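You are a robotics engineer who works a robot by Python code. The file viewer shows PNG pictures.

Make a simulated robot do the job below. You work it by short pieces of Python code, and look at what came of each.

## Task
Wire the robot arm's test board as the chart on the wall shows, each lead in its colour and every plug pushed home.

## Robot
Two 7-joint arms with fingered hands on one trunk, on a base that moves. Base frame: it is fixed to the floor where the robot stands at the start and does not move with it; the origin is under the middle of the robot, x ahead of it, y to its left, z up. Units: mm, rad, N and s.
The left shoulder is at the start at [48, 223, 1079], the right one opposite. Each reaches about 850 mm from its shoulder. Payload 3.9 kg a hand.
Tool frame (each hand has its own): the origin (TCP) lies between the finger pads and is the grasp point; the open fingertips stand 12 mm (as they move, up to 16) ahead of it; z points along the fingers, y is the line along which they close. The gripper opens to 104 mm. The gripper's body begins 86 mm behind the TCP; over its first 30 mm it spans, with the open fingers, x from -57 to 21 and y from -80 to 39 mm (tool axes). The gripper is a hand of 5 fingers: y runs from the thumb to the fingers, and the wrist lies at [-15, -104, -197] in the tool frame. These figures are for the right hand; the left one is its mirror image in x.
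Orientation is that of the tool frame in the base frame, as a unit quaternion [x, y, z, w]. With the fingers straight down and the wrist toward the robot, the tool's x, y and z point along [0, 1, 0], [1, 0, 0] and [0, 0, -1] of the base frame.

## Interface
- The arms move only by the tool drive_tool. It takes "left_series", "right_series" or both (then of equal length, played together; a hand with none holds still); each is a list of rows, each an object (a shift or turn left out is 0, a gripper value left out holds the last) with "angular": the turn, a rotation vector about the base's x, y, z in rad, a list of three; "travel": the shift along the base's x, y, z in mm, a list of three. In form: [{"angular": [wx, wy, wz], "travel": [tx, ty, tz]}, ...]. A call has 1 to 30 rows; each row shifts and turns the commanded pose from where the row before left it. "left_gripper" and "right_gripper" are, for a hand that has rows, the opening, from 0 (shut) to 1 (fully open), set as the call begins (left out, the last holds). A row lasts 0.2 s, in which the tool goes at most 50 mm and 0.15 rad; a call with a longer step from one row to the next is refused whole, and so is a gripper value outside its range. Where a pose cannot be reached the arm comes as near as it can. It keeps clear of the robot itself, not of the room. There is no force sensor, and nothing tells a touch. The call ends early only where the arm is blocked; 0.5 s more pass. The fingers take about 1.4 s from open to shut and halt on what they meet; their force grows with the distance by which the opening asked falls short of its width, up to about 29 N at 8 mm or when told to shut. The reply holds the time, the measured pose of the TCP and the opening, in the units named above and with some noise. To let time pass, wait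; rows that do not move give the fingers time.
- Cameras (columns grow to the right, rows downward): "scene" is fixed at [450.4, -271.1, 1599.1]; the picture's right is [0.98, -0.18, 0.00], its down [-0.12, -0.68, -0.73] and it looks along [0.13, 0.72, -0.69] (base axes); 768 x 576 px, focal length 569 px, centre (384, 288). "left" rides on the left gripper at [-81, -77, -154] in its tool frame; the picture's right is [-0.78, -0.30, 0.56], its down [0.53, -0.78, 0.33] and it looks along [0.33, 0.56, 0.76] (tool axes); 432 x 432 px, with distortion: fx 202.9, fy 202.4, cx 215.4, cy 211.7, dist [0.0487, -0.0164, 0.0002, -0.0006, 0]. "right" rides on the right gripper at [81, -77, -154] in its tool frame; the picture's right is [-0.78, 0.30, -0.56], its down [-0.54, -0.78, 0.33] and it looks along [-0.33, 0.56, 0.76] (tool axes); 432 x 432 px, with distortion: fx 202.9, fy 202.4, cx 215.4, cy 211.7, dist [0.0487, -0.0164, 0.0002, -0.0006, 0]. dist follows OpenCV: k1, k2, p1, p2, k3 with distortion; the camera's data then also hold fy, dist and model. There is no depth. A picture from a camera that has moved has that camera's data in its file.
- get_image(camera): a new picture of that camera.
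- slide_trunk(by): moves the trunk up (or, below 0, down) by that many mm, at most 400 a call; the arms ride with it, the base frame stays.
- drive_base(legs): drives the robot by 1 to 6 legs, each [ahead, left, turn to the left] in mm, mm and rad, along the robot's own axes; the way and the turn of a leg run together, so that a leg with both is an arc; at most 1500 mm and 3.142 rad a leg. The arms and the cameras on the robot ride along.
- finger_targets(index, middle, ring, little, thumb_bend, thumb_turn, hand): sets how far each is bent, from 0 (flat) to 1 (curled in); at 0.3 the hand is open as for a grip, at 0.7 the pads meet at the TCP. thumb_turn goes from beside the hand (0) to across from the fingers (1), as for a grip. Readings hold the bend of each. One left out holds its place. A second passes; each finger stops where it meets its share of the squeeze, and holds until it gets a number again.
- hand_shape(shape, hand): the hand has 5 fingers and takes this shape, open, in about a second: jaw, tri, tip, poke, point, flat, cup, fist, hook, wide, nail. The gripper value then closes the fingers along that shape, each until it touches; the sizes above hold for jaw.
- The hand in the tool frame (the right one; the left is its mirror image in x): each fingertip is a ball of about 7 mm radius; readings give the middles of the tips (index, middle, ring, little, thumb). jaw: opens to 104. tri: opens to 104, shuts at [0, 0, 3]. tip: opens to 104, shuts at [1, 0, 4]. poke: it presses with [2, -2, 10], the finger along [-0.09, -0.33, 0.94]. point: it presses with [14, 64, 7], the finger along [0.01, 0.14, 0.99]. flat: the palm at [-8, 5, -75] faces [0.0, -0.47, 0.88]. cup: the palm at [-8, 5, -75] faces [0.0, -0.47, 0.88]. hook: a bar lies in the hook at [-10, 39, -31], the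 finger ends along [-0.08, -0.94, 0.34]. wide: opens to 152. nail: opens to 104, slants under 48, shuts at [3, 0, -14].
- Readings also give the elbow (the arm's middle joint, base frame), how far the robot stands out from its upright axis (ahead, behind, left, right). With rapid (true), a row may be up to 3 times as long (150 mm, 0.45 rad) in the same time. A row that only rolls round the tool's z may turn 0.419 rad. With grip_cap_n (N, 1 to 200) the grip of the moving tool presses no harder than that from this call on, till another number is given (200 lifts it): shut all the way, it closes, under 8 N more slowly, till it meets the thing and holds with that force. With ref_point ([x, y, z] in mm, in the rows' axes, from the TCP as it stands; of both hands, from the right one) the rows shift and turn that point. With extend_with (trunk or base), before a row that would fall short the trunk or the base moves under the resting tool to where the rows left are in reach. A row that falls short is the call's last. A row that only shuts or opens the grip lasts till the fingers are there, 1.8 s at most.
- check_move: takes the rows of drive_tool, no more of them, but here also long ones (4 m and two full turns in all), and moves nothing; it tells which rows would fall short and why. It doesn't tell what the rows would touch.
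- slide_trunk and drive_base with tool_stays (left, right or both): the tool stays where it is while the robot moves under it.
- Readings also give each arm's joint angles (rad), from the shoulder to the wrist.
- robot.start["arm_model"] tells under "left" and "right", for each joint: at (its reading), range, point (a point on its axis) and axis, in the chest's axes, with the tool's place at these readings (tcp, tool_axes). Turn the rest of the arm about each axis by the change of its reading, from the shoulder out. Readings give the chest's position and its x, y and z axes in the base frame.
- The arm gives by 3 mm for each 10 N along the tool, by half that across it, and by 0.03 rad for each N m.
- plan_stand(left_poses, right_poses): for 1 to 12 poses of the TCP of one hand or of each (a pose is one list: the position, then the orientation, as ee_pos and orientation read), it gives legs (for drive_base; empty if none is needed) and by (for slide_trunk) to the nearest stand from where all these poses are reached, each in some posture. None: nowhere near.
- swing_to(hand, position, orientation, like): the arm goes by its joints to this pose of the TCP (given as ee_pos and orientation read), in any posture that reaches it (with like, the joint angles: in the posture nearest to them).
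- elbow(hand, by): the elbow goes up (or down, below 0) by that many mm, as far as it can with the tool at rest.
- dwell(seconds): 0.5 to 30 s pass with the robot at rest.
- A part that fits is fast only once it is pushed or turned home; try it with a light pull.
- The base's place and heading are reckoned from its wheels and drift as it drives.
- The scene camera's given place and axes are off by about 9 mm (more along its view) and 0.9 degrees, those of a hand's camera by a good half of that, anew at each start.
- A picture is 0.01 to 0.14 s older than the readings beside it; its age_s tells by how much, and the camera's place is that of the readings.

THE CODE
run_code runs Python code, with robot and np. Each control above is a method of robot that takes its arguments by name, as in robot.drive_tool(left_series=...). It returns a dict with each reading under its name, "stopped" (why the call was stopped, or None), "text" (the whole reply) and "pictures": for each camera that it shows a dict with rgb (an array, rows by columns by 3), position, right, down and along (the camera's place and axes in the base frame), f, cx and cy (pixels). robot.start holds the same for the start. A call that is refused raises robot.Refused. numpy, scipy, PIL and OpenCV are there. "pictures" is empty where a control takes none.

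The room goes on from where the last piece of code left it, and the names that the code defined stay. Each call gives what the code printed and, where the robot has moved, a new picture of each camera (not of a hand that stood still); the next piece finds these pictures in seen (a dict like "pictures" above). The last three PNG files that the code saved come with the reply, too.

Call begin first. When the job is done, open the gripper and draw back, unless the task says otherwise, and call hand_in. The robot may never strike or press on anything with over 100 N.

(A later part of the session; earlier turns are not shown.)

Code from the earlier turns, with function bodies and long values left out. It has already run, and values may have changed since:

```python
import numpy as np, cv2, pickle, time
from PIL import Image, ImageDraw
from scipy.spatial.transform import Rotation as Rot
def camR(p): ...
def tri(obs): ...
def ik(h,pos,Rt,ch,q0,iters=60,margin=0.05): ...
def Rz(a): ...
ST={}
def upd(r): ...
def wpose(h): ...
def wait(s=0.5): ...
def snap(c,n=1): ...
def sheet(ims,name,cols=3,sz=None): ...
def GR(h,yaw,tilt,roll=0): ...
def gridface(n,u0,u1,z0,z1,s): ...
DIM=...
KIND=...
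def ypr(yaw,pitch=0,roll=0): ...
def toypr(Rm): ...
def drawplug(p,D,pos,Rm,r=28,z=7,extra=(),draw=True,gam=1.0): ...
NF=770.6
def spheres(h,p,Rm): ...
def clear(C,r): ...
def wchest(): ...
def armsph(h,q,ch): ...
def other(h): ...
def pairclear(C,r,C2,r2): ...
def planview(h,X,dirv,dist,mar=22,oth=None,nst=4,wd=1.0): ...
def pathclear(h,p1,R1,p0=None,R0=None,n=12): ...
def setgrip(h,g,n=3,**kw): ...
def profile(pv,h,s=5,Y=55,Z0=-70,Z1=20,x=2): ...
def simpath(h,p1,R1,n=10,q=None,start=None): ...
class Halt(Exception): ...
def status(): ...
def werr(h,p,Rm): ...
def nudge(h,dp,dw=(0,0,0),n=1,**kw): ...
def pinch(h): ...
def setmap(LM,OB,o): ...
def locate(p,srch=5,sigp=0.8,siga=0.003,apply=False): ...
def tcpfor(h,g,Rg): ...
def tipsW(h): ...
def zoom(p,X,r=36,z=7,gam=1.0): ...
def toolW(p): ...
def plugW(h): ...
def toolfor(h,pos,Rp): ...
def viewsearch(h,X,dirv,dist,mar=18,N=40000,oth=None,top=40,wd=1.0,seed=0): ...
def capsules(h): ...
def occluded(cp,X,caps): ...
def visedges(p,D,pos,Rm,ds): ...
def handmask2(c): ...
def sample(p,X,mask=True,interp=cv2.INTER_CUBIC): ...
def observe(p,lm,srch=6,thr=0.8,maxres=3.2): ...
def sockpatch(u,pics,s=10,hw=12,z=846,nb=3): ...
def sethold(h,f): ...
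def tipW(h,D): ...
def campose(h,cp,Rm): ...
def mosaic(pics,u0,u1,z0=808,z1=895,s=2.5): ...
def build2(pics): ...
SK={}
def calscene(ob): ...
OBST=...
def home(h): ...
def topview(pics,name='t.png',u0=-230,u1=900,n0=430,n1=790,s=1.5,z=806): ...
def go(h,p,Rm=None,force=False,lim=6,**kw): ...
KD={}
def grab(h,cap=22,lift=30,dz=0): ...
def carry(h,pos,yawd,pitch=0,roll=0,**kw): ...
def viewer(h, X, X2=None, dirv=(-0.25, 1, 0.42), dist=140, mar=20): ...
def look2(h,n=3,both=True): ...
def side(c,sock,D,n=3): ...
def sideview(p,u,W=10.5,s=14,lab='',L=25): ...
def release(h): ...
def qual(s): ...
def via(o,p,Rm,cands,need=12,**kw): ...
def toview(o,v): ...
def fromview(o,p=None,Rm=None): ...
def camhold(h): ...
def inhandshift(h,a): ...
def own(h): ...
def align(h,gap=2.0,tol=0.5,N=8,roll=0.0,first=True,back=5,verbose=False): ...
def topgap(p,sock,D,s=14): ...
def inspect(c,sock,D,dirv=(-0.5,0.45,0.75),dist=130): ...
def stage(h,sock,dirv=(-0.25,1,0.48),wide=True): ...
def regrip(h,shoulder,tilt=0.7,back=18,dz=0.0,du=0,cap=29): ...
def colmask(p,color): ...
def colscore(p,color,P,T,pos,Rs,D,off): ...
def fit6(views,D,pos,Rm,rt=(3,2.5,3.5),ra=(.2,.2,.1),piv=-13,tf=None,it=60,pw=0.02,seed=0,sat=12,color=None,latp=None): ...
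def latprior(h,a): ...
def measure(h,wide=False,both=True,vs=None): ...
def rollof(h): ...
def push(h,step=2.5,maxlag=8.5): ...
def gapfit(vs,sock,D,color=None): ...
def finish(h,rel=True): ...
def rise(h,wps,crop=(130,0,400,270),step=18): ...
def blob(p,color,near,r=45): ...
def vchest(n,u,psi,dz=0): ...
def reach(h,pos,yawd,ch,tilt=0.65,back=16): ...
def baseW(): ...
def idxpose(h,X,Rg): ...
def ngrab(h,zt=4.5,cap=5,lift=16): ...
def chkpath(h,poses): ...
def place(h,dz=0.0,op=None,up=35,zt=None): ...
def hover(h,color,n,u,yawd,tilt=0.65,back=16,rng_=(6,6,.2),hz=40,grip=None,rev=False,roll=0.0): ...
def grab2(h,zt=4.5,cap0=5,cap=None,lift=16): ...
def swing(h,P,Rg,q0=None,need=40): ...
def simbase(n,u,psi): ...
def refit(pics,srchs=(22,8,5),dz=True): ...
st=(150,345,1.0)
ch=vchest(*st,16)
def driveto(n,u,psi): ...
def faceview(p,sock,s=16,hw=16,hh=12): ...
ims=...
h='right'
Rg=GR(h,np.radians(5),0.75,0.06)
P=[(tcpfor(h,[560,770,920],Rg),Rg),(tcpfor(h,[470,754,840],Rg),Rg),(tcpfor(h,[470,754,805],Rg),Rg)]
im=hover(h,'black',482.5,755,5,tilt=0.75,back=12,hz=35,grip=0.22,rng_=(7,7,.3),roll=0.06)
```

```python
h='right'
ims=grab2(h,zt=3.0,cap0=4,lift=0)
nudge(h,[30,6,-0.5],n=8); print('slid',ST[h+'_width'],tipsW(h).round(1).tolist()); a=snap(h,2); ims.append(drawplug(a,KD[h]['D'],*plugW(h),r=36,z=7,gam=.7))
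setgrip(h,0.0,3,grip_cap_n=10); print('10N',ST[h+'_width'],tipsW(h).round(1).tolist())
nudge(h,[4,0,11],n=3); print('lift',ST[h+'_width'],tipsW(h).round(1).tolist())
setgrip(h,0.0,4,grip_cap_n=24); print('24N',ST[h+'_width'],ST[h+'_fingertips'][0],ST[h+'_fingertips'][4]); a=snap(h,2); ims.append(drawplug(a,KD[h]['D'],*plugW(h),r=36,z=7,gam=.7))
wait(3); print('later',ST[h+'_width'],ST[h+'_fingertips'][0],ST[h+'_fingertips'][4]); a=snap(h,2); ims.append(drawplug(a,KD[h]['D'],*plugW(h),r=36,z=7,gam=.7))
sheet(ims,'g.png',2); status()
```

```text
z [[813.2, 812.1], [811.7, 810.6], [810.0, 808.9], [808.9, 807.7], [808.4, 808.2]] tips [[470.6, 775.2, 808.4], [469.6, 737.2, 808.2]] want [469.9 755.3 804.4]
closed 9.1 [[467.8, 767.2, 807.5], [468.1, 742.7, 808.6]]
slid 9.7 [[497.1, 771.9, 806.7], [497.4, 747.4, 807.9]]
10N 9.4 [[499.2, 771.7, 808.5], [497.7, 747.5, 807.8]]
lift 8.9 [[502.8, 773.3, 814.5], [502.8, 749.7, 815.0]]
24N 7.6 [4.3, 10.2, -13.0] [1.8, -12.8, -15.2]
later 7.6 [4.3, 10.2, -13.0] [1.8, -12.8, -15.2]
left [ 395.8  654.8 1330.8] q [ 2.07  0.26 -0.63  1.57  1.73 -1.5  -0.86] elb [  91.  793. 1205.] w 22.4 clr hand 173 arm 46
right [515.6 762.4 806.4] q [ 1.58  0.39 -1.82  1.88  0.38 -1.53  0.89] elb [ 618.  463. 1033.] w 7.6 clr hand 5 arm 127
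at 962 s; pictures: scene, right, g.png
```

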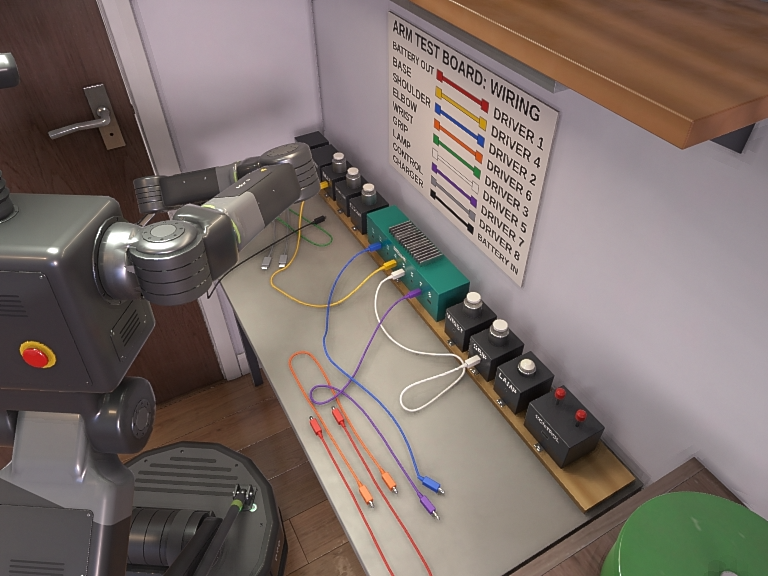

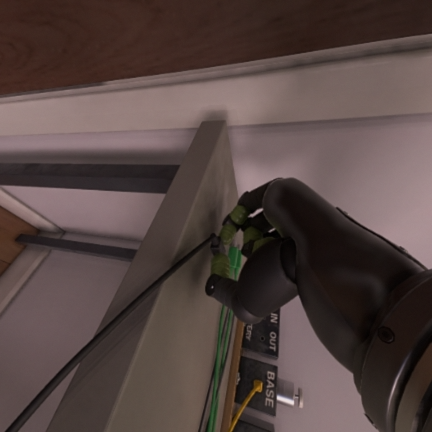

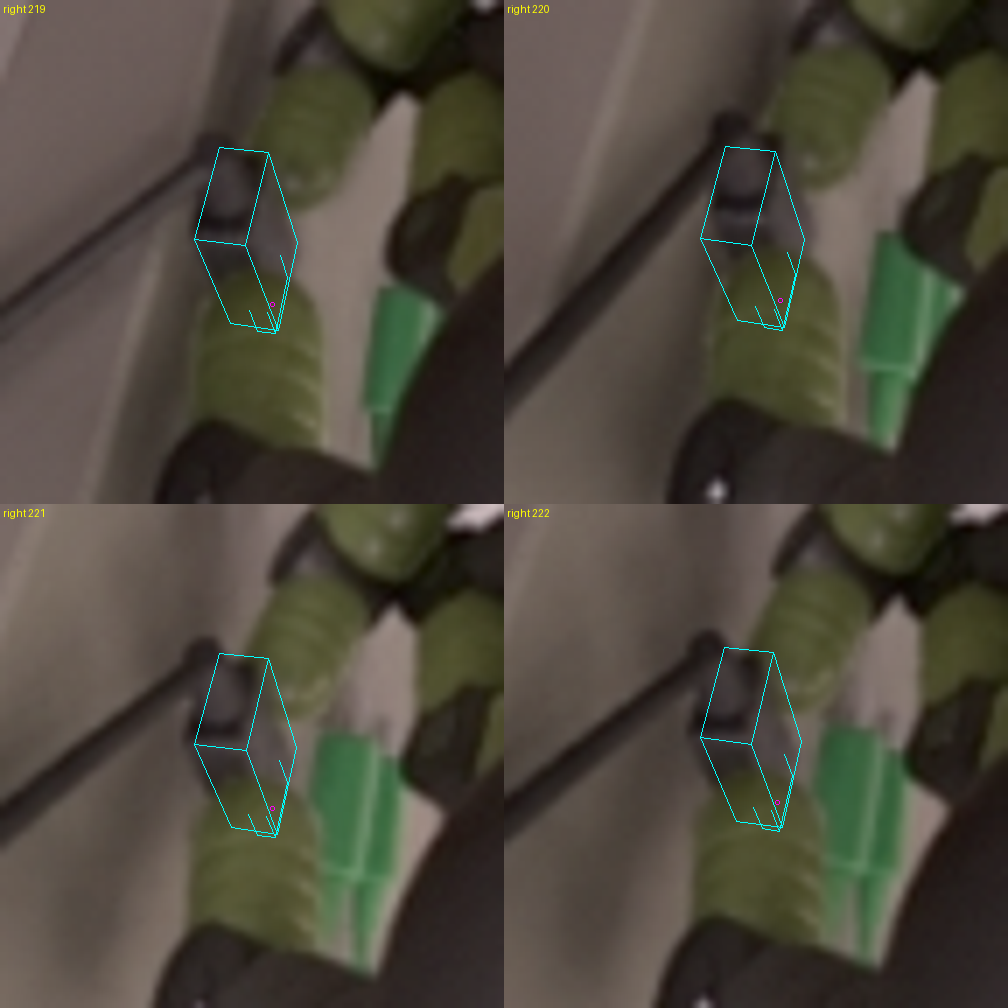

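```python
h='right'
setgrip(h,0.0,2,grip_cap_n=29); carry(h,[540,765,850],5,step=8); print(ST[h+'_width']); carry(h,[600,730,890],30,step=10); print(ST[h+'_width'],ST[h+'_fingertips'][0],ST[h+'_fingertips'][4])
wait(0.5); a=snap(h,2); sheet([drawplug(a,KD[h]['D'],*plugW(h),r=36,z=7,gam=.7)],'g.png')
ch=wchest()
for X,yw in (((600,690,890),50),((580,680,890),70),((560,680,890),85),((620,660,890),70)):
    q,e=ik(h,*toolfor(h,X,ypr(np.radians(yw))),ch,ST[h+'_joint angles']); C,r,_,_=armsph(h,q,ch); print(X,yw,q.round(2),round(e,3),clear(C,r).min().round())
    v=viewsearch('left',np.array(X,float),Rz(np.radians(yw))@[0.15,1,0.35],140,mar=22,oth=(C,r))
    if v:
        q2,e2=ik('left',v['p'],v['R'],ch,ST['left_joint angles']); C2,r2,_,_=armsph('left',q2,ch); print('   ',{k:a for k,a in v.items() if k!='R'},(Rz(-np.radians(yw))@v['dir']).round(2),q2.round(2),clear(C2,r2)[-4:].round())
```

```text
7.1
7.0 [4.9, 9.8, -12.3] [3.0, -13.3, -15.2]
(600, 690, 890) 50 [ 2.08  1.08 -2.16  2.08  1.04 -0.32 -0.3 ] 0.0 74.0
    {'p': array([689.246, 807.123, 905.039]), 'dir': array([-0.62,  0.7 ,  0.35]), 'dist': 153, 'ytr': array([0.39, 0.95, 0.22]), 'uv': (250, 62), 'cost': np.float64(0.7)} [0.14 0.92 0.35] [ 1.48 -0.22 -0.98  0.61  1.45 -0.93 -2.04] [ 64.  45.  52. 182.]
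(580, 680, 890) 70 [ 2.31  1.   -2.48  1.97 -0.32  0.28  0.95] 0.0 74.0
    {'p': array([608.433, 801.753, 833.944]), 'dir': array([-0.84,  0.46,  0.3 ]), 'dist': 145, 'ytr': array([0.68, 0.55, 0.18]), 'uv': (285, 92), 'cost': np.float64(0.6)} [0.14 0.95 0.3 ] [ 1.41 -0.06 -1.14  0.93  1.26 -1.07 -1.27] [ 33.  31.  33. 171.]
(560, 680, 890) 85 [ 2.23  0.96 -2.4   1.86 -0.2   0.56  0.71] 0.0 74.0
    {'p': array([599.744, 789.578, 987.64 ]), 'dir': array([-0.92,  0.2 ,  0.33]), 'dist': 130, 'ytr': array([ 0.8 ,  1.31, -0.26]), 'uv': (94, 65), 'cost': np.float64(1.5)} [0.12 0.93 0.33] [ 1.12  0.18 -0.96  1.65  0.46 -0.55 -0.76] [ 33.  43.  57. 180.]
(620, 660, 890) 70 [ 2.26  1.12 -2.4   1.9  -0.46  0.44  1.  ] 0.0 74.0
    {'p': array([683.002, 768.818, 894.267]), 'dir': array([-0.82,  0.47,  0.33]), 'dist': 140, 'ytr': array([ 0.65,  0.8 , -0.1 ]), 'uv': (193, 101), 'cost': np.float64(0.5)} [0.16 0.93 0.33] [ 1.38 -0.14 -1.04  0.9   1.35 -0.78 -1.42] [ 51.  48.  54. 178.]
at 967 s; pictures: scene, right, g.png
```

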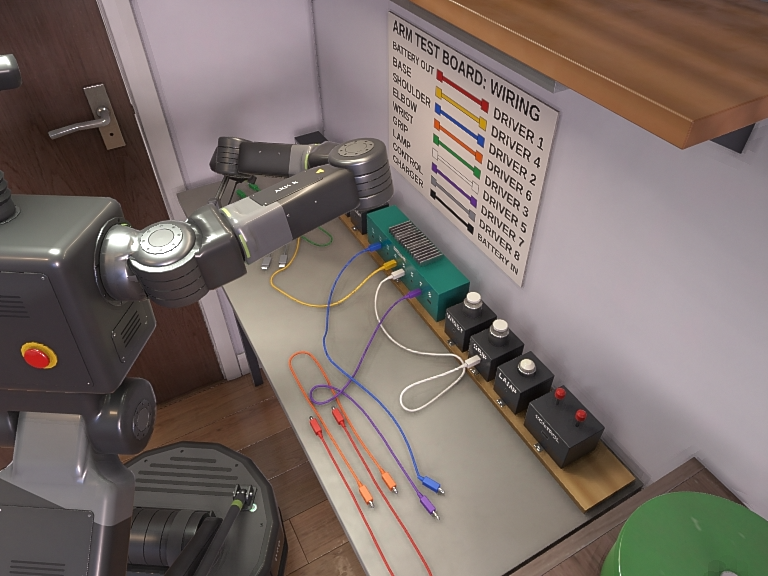

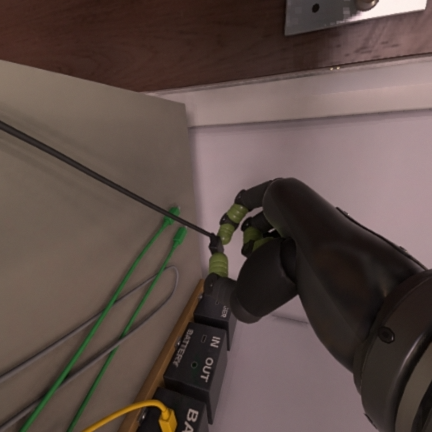

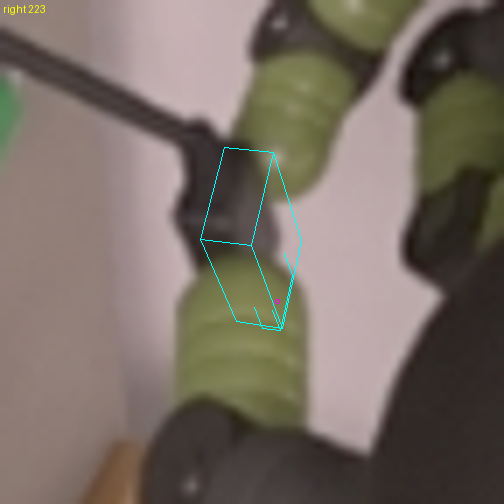

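```python
h='right'; X=np.array([595,645,895.]); yw=52
carry(h,X,yw,step=10); status()
v=viewsearch('left',X,Rz(np.radians(yw))@[0.15,1,0.35],135,mar=25); print({k:a for k,a in v.items() if k!='R'})
c=(v['p']+[-90,30,130],v['R'])
s1=simpath('left',*c); s2=simpath('left',v['p'],v['R'],q=s1['q'],start=c); print(s1,s2); print(chkpath('left',[c,(v['p'],v['R'])]))
LPARK=wpose('left'); VW=v; VC=c
```

```text
left [ 396.8  654.6 1330.2] q [ 2.06  0.26 -0.63  1.57  1.73 -1.5  -0.86] elb [  87.  794. 1203.] w 22.4 clr hand 174 arm 47
right [593.  642.8 890.9] q [ 2.12  1.25 -2.2   2.2   1.22 -0.34 -0.57] elb [ 680.  189. 1114.] w 6.6 clr hand 90 arm 120
{'p': array([676.124, 735.536, 859.599]), 'dir': array([-0.69,  0.66,  0.31]), 'dist': 132, 'ytr': array([0.43, 0.64, 0.  ]), 'uv': (235, 100), 'cost': np.float64(0.4)}
{'hand': 38, 'tips': 138, 'arm': -18, 'pair': 56, 'err': 0.0, 'q': array([ 1.533,  0.037, -0.952,  1.118,  1.543, -1.252, -1.407])} {'hand': 41, 'tips': 48, 'arm': 5, 'pair': 26, 'err': 0.0, 'q': array([ 1.435, -0.285, -1.005,  0.591,  1.51 , -1.034, -1.738])}
every row is in reach
at 969 s; pictures: scene, right
```

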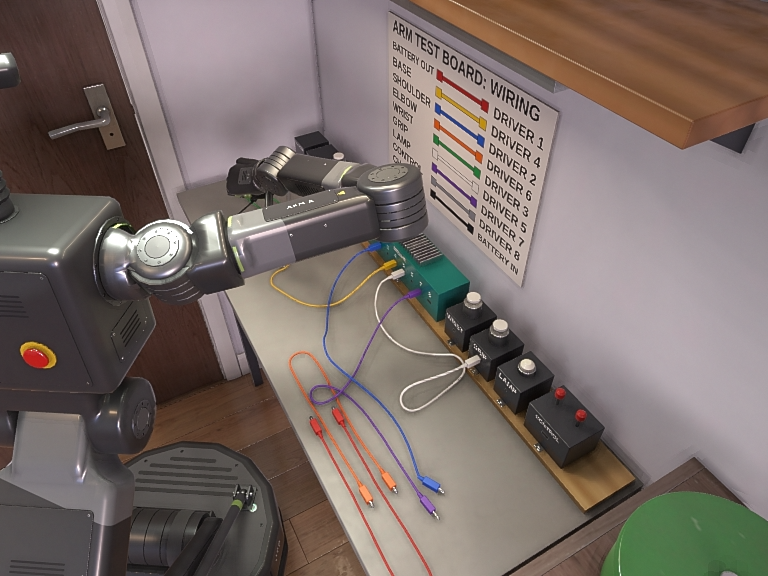

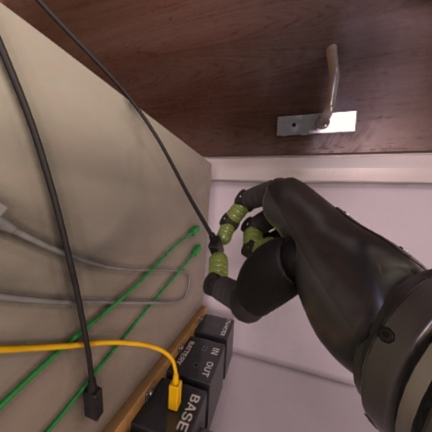

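```python
a=snap('right',2); s=snap('scene',2)
print(tri([(a,(331,47)),(s,(50,133))]),tri([(a,(325,112)),(s,(99,119))]))
OBST[-1]=([225,852,1005],[378,935,1050])
h='right'; ch=wchest(); res=[]
for X,yw,pt in (((595,645,895),52,0),((610,620,960),52,0),((620,600,980),55,0),((640,600,1000),55,0)):
    X=np.array(X,float); q,e=ik(h,*toolfor(h,X,ypr(np.radians(yw),pt)),ch,ST[h+'_joint angles']); C,r,_,_=armsph(h,q,ch)
    for seed in range(3):
        v=viewsearch('left',X,Rz(np.radians(yw))@[0.15,1,0.35],135,mar=25,oth=(C,r),seed=seed)
        if not v: continue
        best=None
        for d in ([-60,-60,250],[-20,-40,200],[-40,0,150],[0,-80,280]):
            c=(v['p']+d,v['R']); s1=simpath('left',*c); s2=simpath('left',v['p'],v['R'],q=s1['q'],start=c); m=min(s1['arm'],s2['arm'],s1['hand'],s2['hand'])
            if best is None or m>best[0]: best=(m,d,max(s1['err'],s2['err']),s2['q'].round(2))
        print(X,q.round(2),seed,v['p'].round(),v['ytr'],v['dist'],v['uv'],best); res.append((X,yw,v,best))
```

```text
(array([ 244.375,  884.002, 1017.482]), [1.3, 1.1]) (array([ 348.117,  903.491, 1017.677]), [1.0, 0.9])
[595. 645. 895.] [ 2.12  1.24 -2.19  2.19  1.21 -0.35 -0.55] 0 [676. 736. 860.] [0.43 0.64 0.  ] 132 (235, 100) (49, [0, -80, 280], 0.001, array([ 1.6 , -0.24, -1.53,  0.59,  2.1 , -0.86, -1.79]))
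[595. 645. 895.] [ 2.12  1.24 -2.19  2.19  1.21 -0.35 -0.55] 1 [693. 724. 882.] [ 0.35  0.75 -0.08] 128 (208, 99) (49, [0, -80, 280], 0.004, array([ 1.63, -0.25, -1.65,  0.55,  2.46, -0.81, -2.05]))
[595. 645. 895.] [ 2.12  1.24 -2.19  2.19  1.21 -0.35 -0.55] 2 [680. 737. 886.] [ 0.39  0.78 -0.05] 141 (215, 100) (43, [0, -80, 280], 0.0, array([ 1.39, -0.21, -0.97,  0.74,  1.54, -0.97, -1.8 ]))
[610. 620. 960.] [ 2.39  1.35 -2.23  2.21  1.64 -0.51 -0.88] 0 [691. 711. 925.] [0.43 0.64 0.  ] 132 (235, 100) (49, [-60, -60, 250], 0.0, array([ 1.56, -0.34, -1.02,  0.58,  1.54, -1.07, -1.63]))
[610. 620. 960.] [ 2.39  1.35 -2.23  2.21  1.64 -0.51 -0.88] 1 [708. 699. 947.] [ 0.35  0.75 -0.08] 128 (208, 99) (49, [-60, -60, 250], 0.0, array([ 1.54, -0.36, -0.92,  0.55,  1.6 , -1.04, -1.8 ]))
[610. 620. 960.] [ 2.39  1.35 -2.23  2.21  1.64 -0.51 -0.88] 2 [695. 712. 951.] [ 0.39  0.78 -0.05] 141 (215, 100) (48, [-60, -60, 250], 0.0, array([ 1.51, -0.26, -0.96,  0.74,  1.54, -1.  , -1.68]))
[620. 600. 980.] [ 2.45  1.43 -2.2   2.18  1.86 -0.63 -1.13] 0 [707. 704. 996.] [ 0.49  0.86 -0.11] 139 (181, 80) (45, [-40, 0, 150], 0.0, array([ 1.52, -0.24, -0.97,  0.88,  1.43, -0.88, -1.46]))
[620. 600. 980.] [ 2.45  1.43 -2.2   2.18  1.86 -0.63 -1.13] 1 [698. 722. 956.] [0.52 0.75 0.17] 138 (260, 60) (49, [-20, -40, 200], 0.001, array([ 1.84, -0.28, -1.67,  0.7 ,  2.02, -0.78, -1.49]))
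[620. 600. 980.] [ 2.45  1.43 -2.2   2.18  1.86 -0.63 -1.13] 2 [ 719.  663. 1025.] [ 0.28  0.96 -0.31] 130 (128, 120) (40, [-40, 0, 150], 0.0, array([ 1.46, -0.32, -0.78,  0.79,  1.64, -0.93, -1.79]))
[ 640.  600. 1000.] [ 2.47  1.43 -2.17  2.11  1.97 -0.69 -1.22] 0 [ 727.  704. 1016.] [ 0.49  0.86 -0.11] 139 (181, 80) (47, [-40, 0, 150], 0.001, array([ 1.6 , -0.34, -0.92,  0.68,  1.48, -0.9 , -1.56]))
[ 640.  600. 1000.] [ 2.47  1.43 -2.17  2.11  1.97 -0.69 -1.22] 1 [724. 720. 992.] [0.53 0.86 0.06] 137 (243, 57) (47, [-40, 0, 150], 0.001, array([ 1.63, -0.35, -1.02,  0.66,  1.39, -0.91, -1.52]))
[ 640.  600. 1000.] [ 2.47  1.43 -2.17  2.11  1.97 -0.69 -1.22] 2 [ 731.  703. 1072.] [ 0.41  1.17 -0.24] 137 (127, 47) (35, [-40, 0, 150], 0.0, array([ 1.47, -0.26, -0.83,  0.92,  1.46, -0.7 , -1.69]))
at 969 s; pictures: none, as the robot has not moved
```

```python
def gostep(h,p,Rm,seg=70,amin=25,**kw):
    p0,R0=wpose(h); w=Rot.from_matrix(Rm@R0.T).as_rotvec(); n=int(max(1,np.ceil(np.linalg.norm(p-p0)/seg),np.ceil(np.linalg.norm(w)/0.25))); log=[]
    for t in np.linspace(0,1,n+1)[1:]:
        P,Rr=p0+(p-p0)*t,Rot.from_rotvec(w*t).as_matrix()@R0; s=simpath(h,P,Rr,n=4)
        if s['arm']<amin: raise Halt('arm %s %s'%(s,log))
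        go(h,P,Rr,**kw); C,r,_,_=armsph(h,ST[h+'_joint angles'],wchest()); log.append(round(clear(C,r).min()))
    print(h,'clear',log)
X,yw,v,best=res[5]; h='right'
carry(h,X,yw,step=10); VW=v; VC=(v['p']+best[1],v['R']); XST=(X,yw)
gostep('left',*VC); gostep('left',v['p'],v['R'],step=20); status()
KD[h].pop('sock',None); ims=measure(h,wide=True); sheet(ims,'g.png')
```

```text
left clear [56, 68, 88, 54]
left clear [98, 87, 61, 59]
left [695.6 712.5 950.7] q [ 1.68 -0.2  -1.47  0.73  2.13 -0.8  -1.77] elb [ 229.  727. 1082.] w 22.4 clr hand 89 arm 59
right [607.4 620.7 953.1] q [ 2.16  1.37 -2.    2.22  1.57 -0.55 -0.84] elb [ 673.  152. 1108.] w 7.0 clr hand 152 arm 128
right loc (5, 0.71, 0.11); left loc (39, 1.41, 0.07); tip [613.5 624.9 959. ] ypr [49.7  4.5 -2.1] score 0.44 moved [ 0.  -0.8  0.9] tilt 0.40 pinch in plug [-12.9  -0.8   5.2]
at 981 s; pictures: scene, right, left, g.png
```

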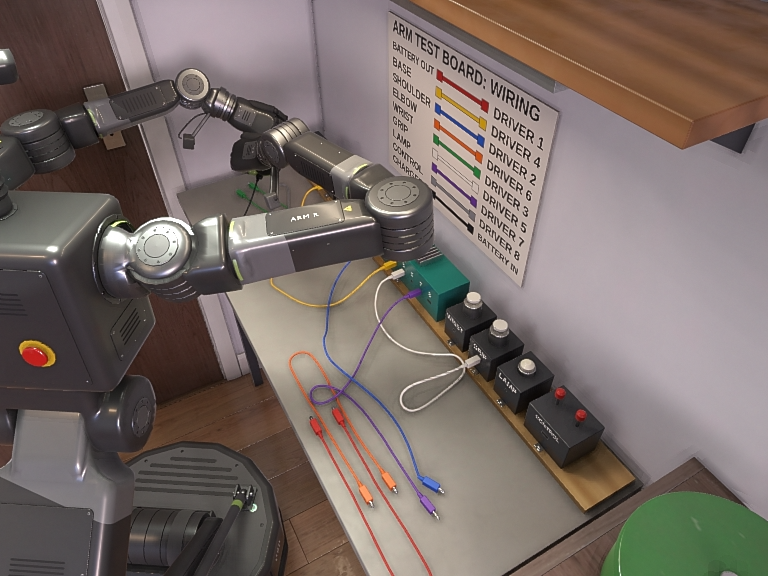

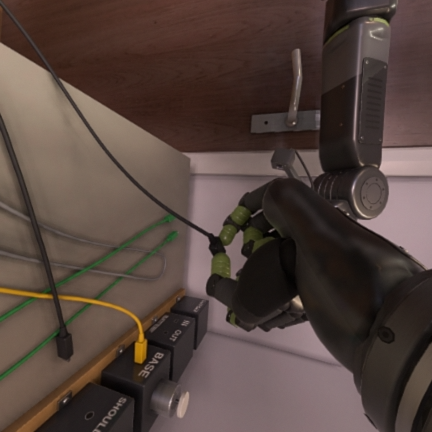

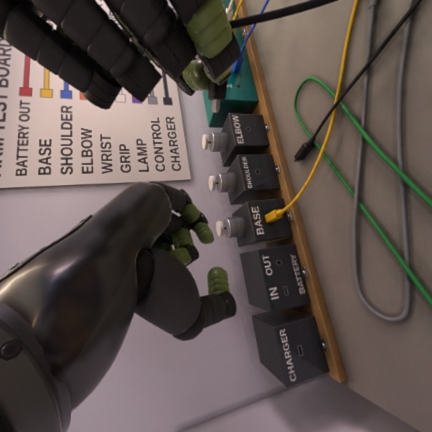

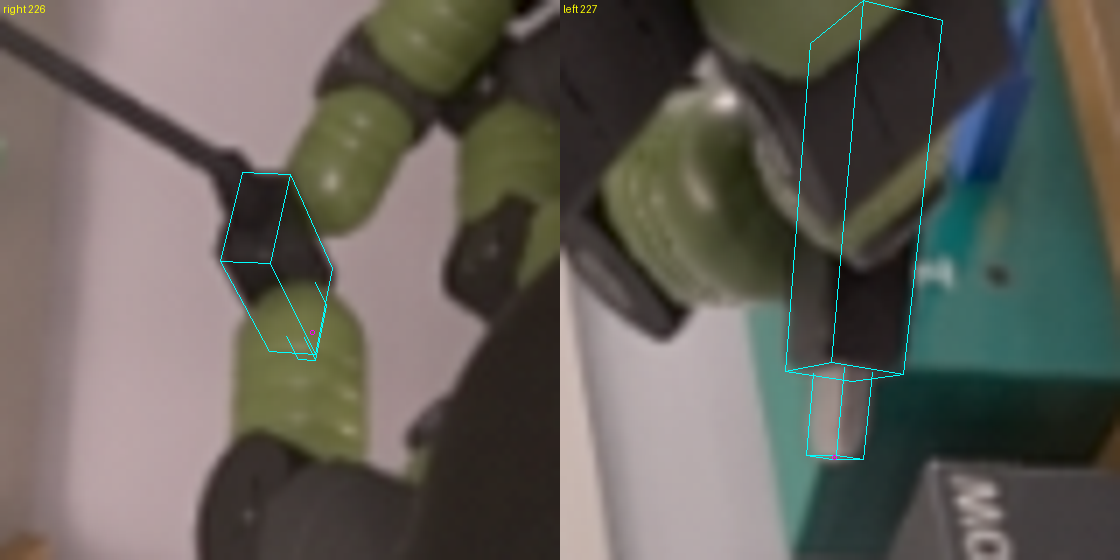

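```python
src='''
def remap(p,ak,ar):
    A=camR(ar).T@camR(ak); q=dict(p); q['position']=ar['position']+A@(p['position']-ak['position']); q['right'],q['down'],q['along']=camR(p)@A.T
    q['caps']=ar['caps']; return q
def multi(h,sets,draw=True):
    # sets: lists [own, other]; the last one is the present pose
    ar=sets[-1][0]; vs=[ar]+[remap(s[1],s[0],ar) for s in sets]; D=KD[h]['D']; pos,Rp=plugW(h)
    kw=dict(piv=-KD[h]['back'],color=KD[h]['color'],latp=latprior(h,ar),pw=0.006); out=[]
    for seed in (0,1):
        f=fit6(vs,D,pos,Rp,rt=(2.5,2.5,2.5),ra=(.2,.15,.15),seed=seed,**kw); out.append(f); print((f['pos']+f['R']@[D['P'],0,0]).round(1),np.degrees(toypr(f['R'])).round(1),f['score'])
    f=max(out,key=lambda f:f['score']); print('pred',tipW(h,D)[0].round(1),tipW(h,D)[1].round(1),'pinch in plug',(f['R'].T@(kw['latp'][0]-f['pos'])).round(1))
    sethold(h,f); KD[h]['vs']=[ar,vs[-1]]; camhold(h)
    return [drawplug(p,D,f['pos'],f['R'],r=36,z=7,gam=.65) for p in vs]
'''
open('h26.py','w').write(src); exec(src)
h='right'; S1=KD[h]['vs']; camhold(h); X=XST[0]
for yw in (80,90):
    T=toolfor(h,X,ypr(np.radians(yw),0.1)); print(yw,simpath(h,*T),chkpath(h,[T])[:120])
```

```text
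80 {'hand': 110, 'tips': 142, 'arm': 121, 'pair': 26, 'err': 0.0, 'q': array([ 1.977,  1.308, -1.85 ,  1.878,  2.499, -0.87 , -2.032])} every row is in reach
90 {'hand': 87, 'tips': 142, 'arm': 107, 'pair': 26, 'err': 0.0, 'q': array([ 1.943,  1.242, -1.827,  1.751,  2.604, -1.053, -2.213])} every row is in reach
at 981 s; pictures: scene
```

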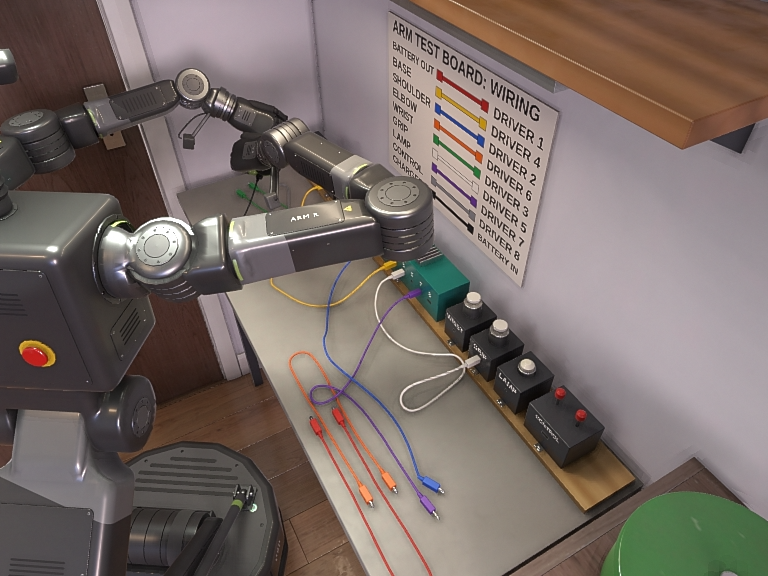

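```python
h='right'
carry(h,X+[6,-4,0],88,0.05,step=10,astep=0.07); wait(0.6); S2=look2(h); print('in-hand px',inhandshift(h,S2[0]),ST[h+'_width'])
pos,Rp=plugW(h); print('pred',tipW(h,KD[h]['D']))
f=fit6([S2[1]],KD[h]['D'],pos,Rp,rt=(2.5,2.5,2.5),ra=(.2,.15,.15),piv=-12,pw=0.006); print('front only',(f['pos']+f['R']@[6.5,0,0]).round(1),np.degrees(toypr(f['R'])).round(1),f['score'])
ims=[drawplug(S2[1],KD[h]['D'],pos,Rp,r=36,z=7,gam=.65,draw=False)]+multi(h,[S1,S2]); sheet(ims,'g.png',2)
```

```text
right loc None; left loc (32, 1.52, 0.07); in-hand px [-0.07  0.28  0.92] 6.9
pred (array([616.546, 622.166, 961.421]), array([88.077,  2.821,  0.089]))
front only [615.5 622.8 961.3] [86.7  8.9  3.9] 0.48
[615.  623.4 960.8] [87.5  6.3 -0. ] 0.372
[614.7 623.4 961.5] [87.7 10.1  4.4] 0.372
pred [616.5 622.2 961.4] [88.1  2.8  0.1] pinch in plug [-12.   -0.6   4.9]
at 984 s; pictures: scene, right, g.png
```

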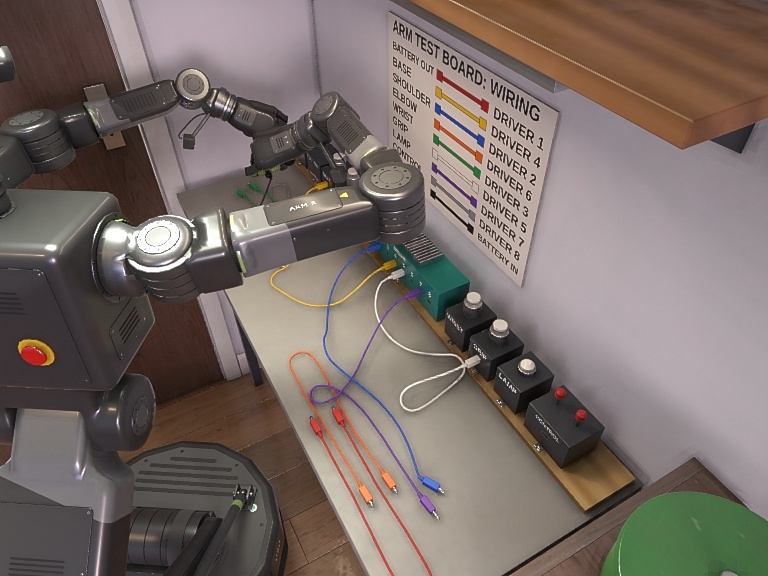

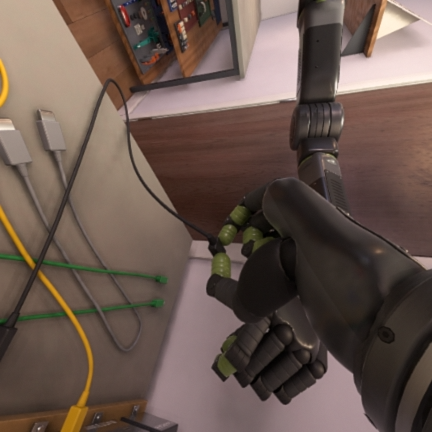

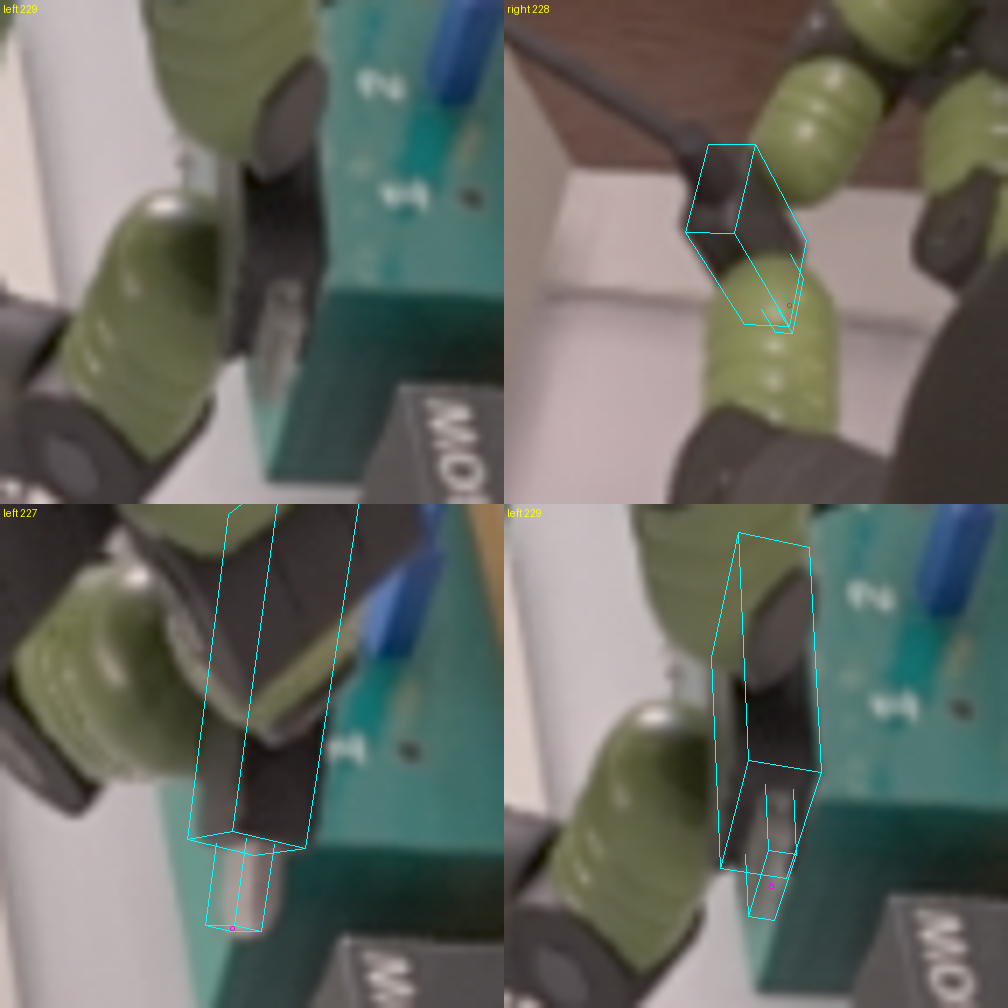

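```python
h='right'; D=KD[h]['D']; ar=S2[0]; vs=[ar,remap(S1[1],S1[0],ar)]; kw=dict(piv=-12,latp=latprior(h,ar),pw=0.004)
p0,R0=plugW(h); R0=ypr(np.radians(88),np.radians(4),np.radians(1)); out=[]
for seed in range(4):
    f=fit6(vs,D,p0,R0,rt=(2,2,2),ra=(.15,.12,.12),seed=seed,**kw); out.append(f); print((f['pos']+f['R']@[D['P'],0,0]).round(1),np.degrees(toypr(f['R'])).round(1),f['score'])
f=max(out,key=lambda f:f['score']); sethold(h,f); KD[h]['vs']=[ar,vs[1]]; camhold(h)
sheet([drawplug(p,D,f['pos'],f['R'],r=30,z=9,gam=.65) for p in vs],'g.png')
carry(h,X,50,step=10,astep=0.07)
gostep('left',*VC); gostep('left',*LPARK); status(); print(ST[h+'_width'])
```

```text
[614.6 623.7 959.9] [88.2  4.7 -0.4] 0.409
[614.5 623.7 960. ] [88.4  4.8 -0.6] 0.409
[614.6 623.7 960. ] [88.2  4.7 -0.4] 0.409
[614.6 623.7 960. ] [88.1  4.7 -0.5] 0.409
left clear [59, 83, 99, 53]
left clear [88, 88, 81, 86]
left [ 396.6  653.6 1331.4] q [ 2.51  0.54 -1.36  1.58  2.31 -1.01 -1.1 ] elb [ -32.  756. 1291.] w 22.4 clr hand 176 arm 86
right [607.4 618.8 956. ] q [ 2.19  1.36 -1.99  2.15  1.81 -0.61 -0.96] elb [ 669.  157. 1115.] w 0.0 clr hand 157 arm 126
0.0
at 997 s; pictures: scene, right, left, g.png
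```

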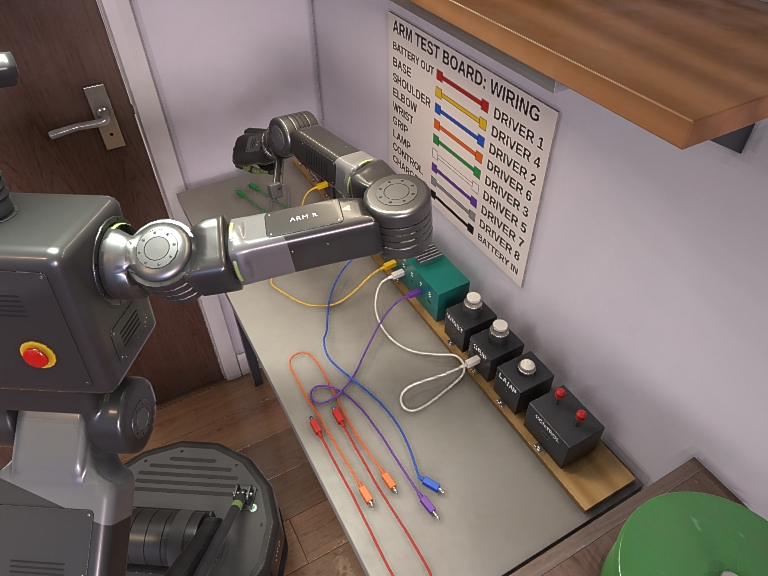

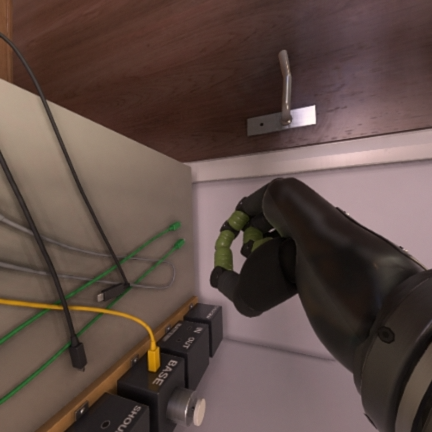

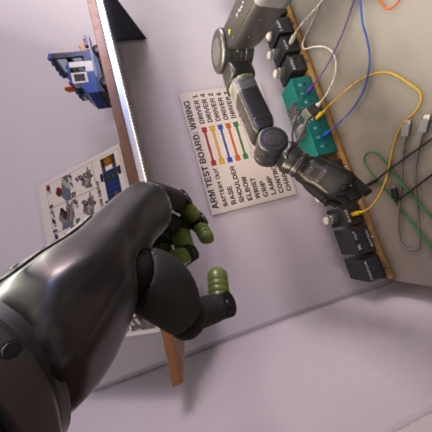

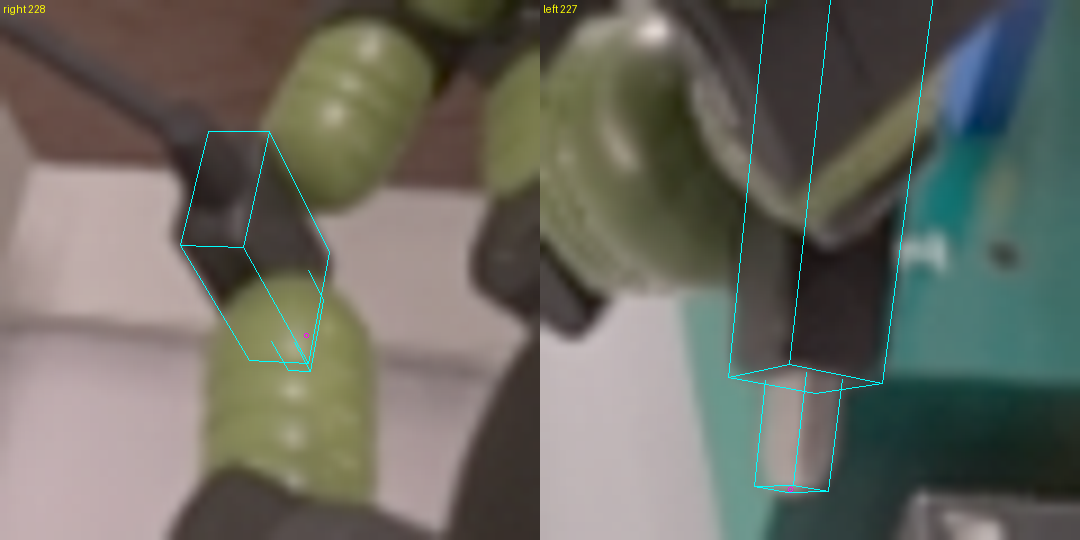

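```python
h='right'
upd(robot.hand_shape(shape='tip',hand=h)); setgrip(h,0.22,6)
go(h,[680,720,900],GR(h,np.radians(25),0.45)); wait(0.6); a=snap(h,3); print(locate(a,apply=True)); b=snap('left',3); print(locate(b,apply=True))
topview([a],u0=500,u1=860,n0=560,n1=780,s=4); PA=a
sheet([zoom(a,[660,690,806],r=45,z=7,gam=.6),zoom(a,[715,592,806],r=45,z=7,gam=.6)],'g.png'); status()
```

```text
{'n': 5, 'e0': 0.83, 'e1': 0.09, 'dp': array([-0.605, -1.081,  0.474]), 'dw': array([ 0.292,  0.248, -0.082])}
{'n': 21, 'e0': 0.44, 'e1': 0.08, 'dp': array([ 0.333, -0.435, -0.423]), 'dw': array([1.326, 0.132, 1.515])}
left [ 395.8  654.4 1330.5] q [ 2.51  0.54 -1.36  1.59  2.31 -1.01 -1.1 ] elb [ -33.  755. 1296.] w 22.4 clr hand 176 arm 85
right [681.3 718.8 899.9] q [ 2.05  0.92 -2.05  1.72  1.46 -0.62 -0.26] elb [ 683.  298. 1146.] w 22.4 clr hand 90 arm 117
at 1005 s; pictures: scene, right, t.png, g.png
```

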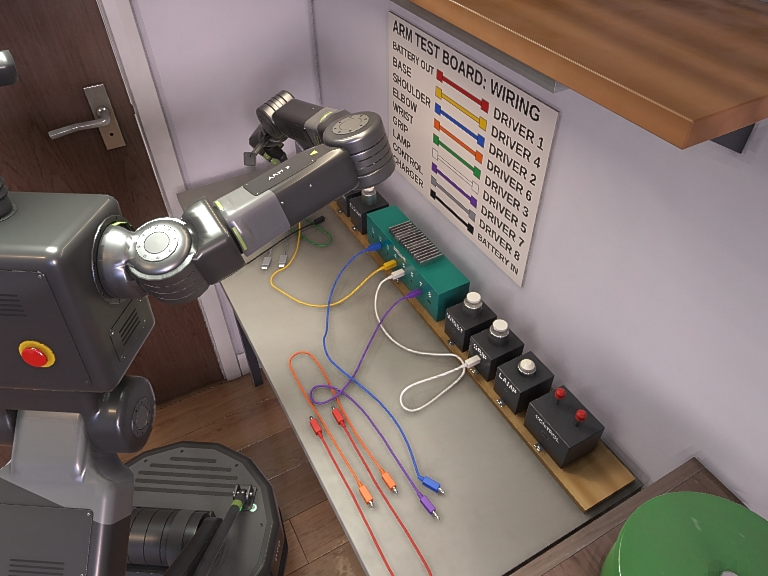

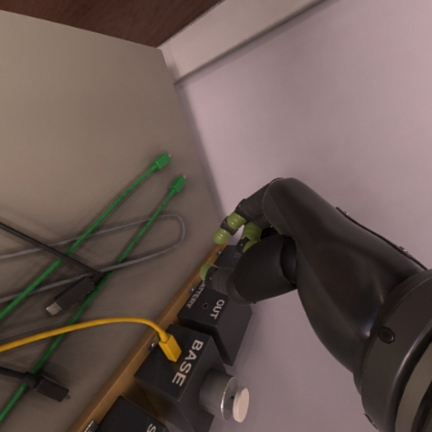

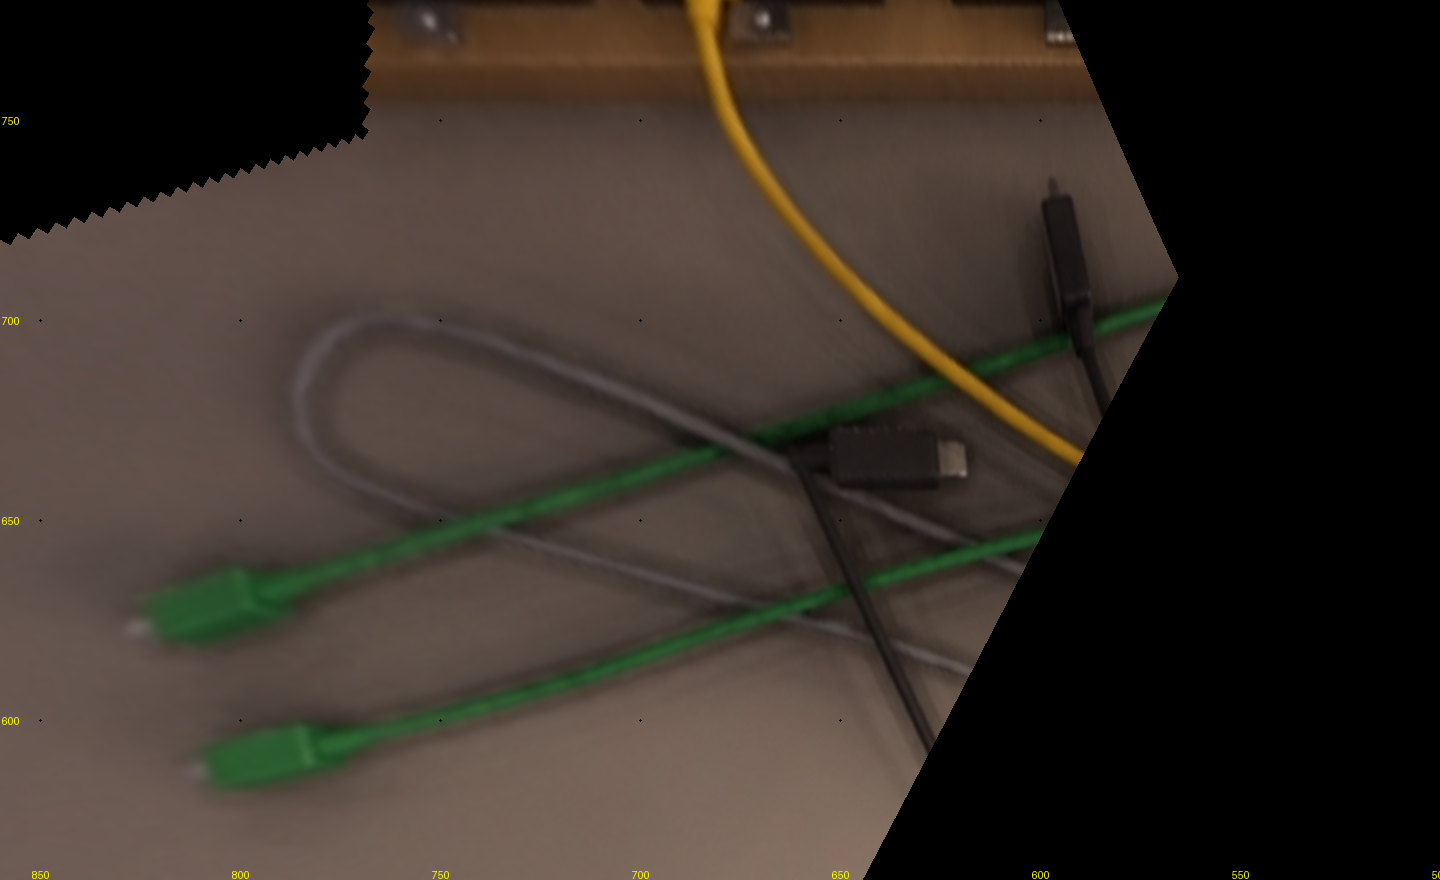

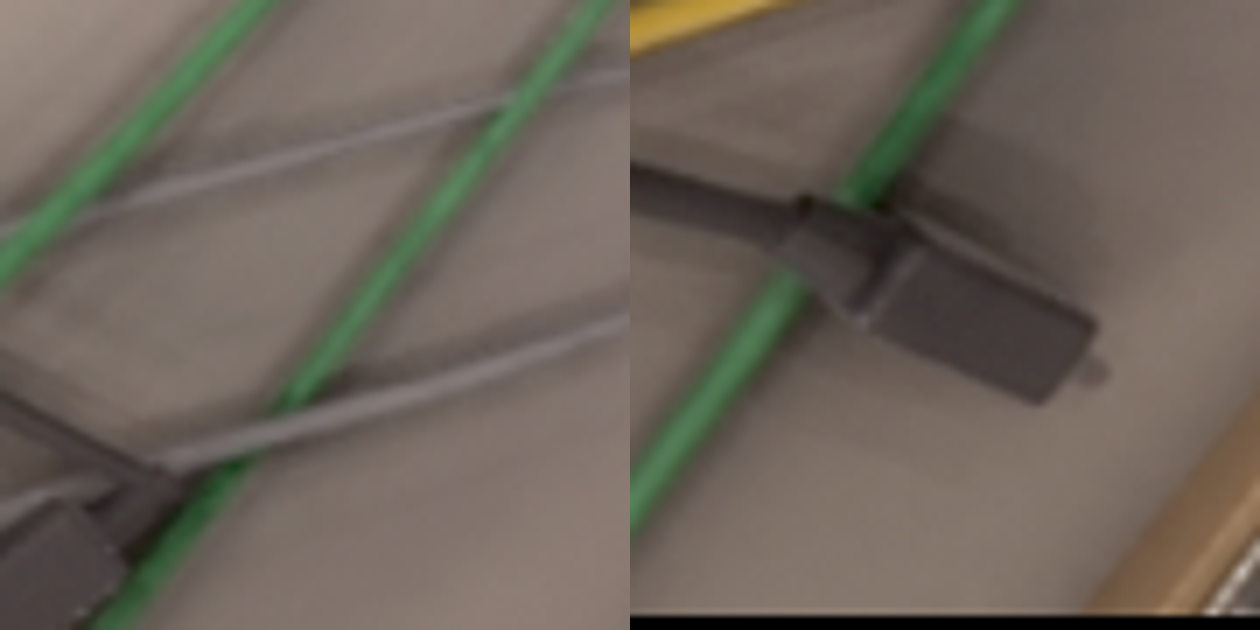

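```python
h='right'; DIM['usbc_e']=dict(DIM['usbc'],W=6.4,H=12.8,pw=2.5,ph=8.3); KIND['blackE']='usbc_e'
go(h,[700,620,900],GR(h,np.radians(12),0.4))
im=hover(h,'blackE',730,596,12,tilt=0.4,back=13,hz=35,grip=0.17,rng_=(5,5,.2)); status()
f=KD[h]['f']; a=KD[h]['pic']; locate(a,apply=True); g=fit6([a,PA],DIM['usbc_e'],f['pos'],f['R'],rt=(3,3,2),ra=(.3,.2,.15),piv=-12,pw=0.005); print(g['pos'].round(1),np.degrees(toypr(g['R'])).round(1),g['score'])
sheet([im,drawplug(a,DIM['usbc_e'],g['pos'],g['R'],r=36,z=7,gam=.7),drawplug(PA,DIM['usbc_e'],g['pos'],g['R'],r=36,z=7,gam=.7)],'g.png')
```

```text
seen [725.  595.2 807.6] 10.6 score 0.21
left [ 396.5  653.2 1329.7] q [ 2.5   0.55 -1.37  1.6   2.31 -1.   -1.1 ] elb [ -31.  758. 1297.] w 22.4 clr hand 176 arm 86
right [716.7 592.5 847.5] q [ 2.    1.29 -2.1   1.97  1.16 -0.65 -0.02] elb [ 678.  182. 1108.] w 16.2 clr hand 35 arm 119
[725.4 595.4 806.5] [12.3 -0.9 -0.2] 0.31
at 1009 s; pictures: scene, right, g.png
```

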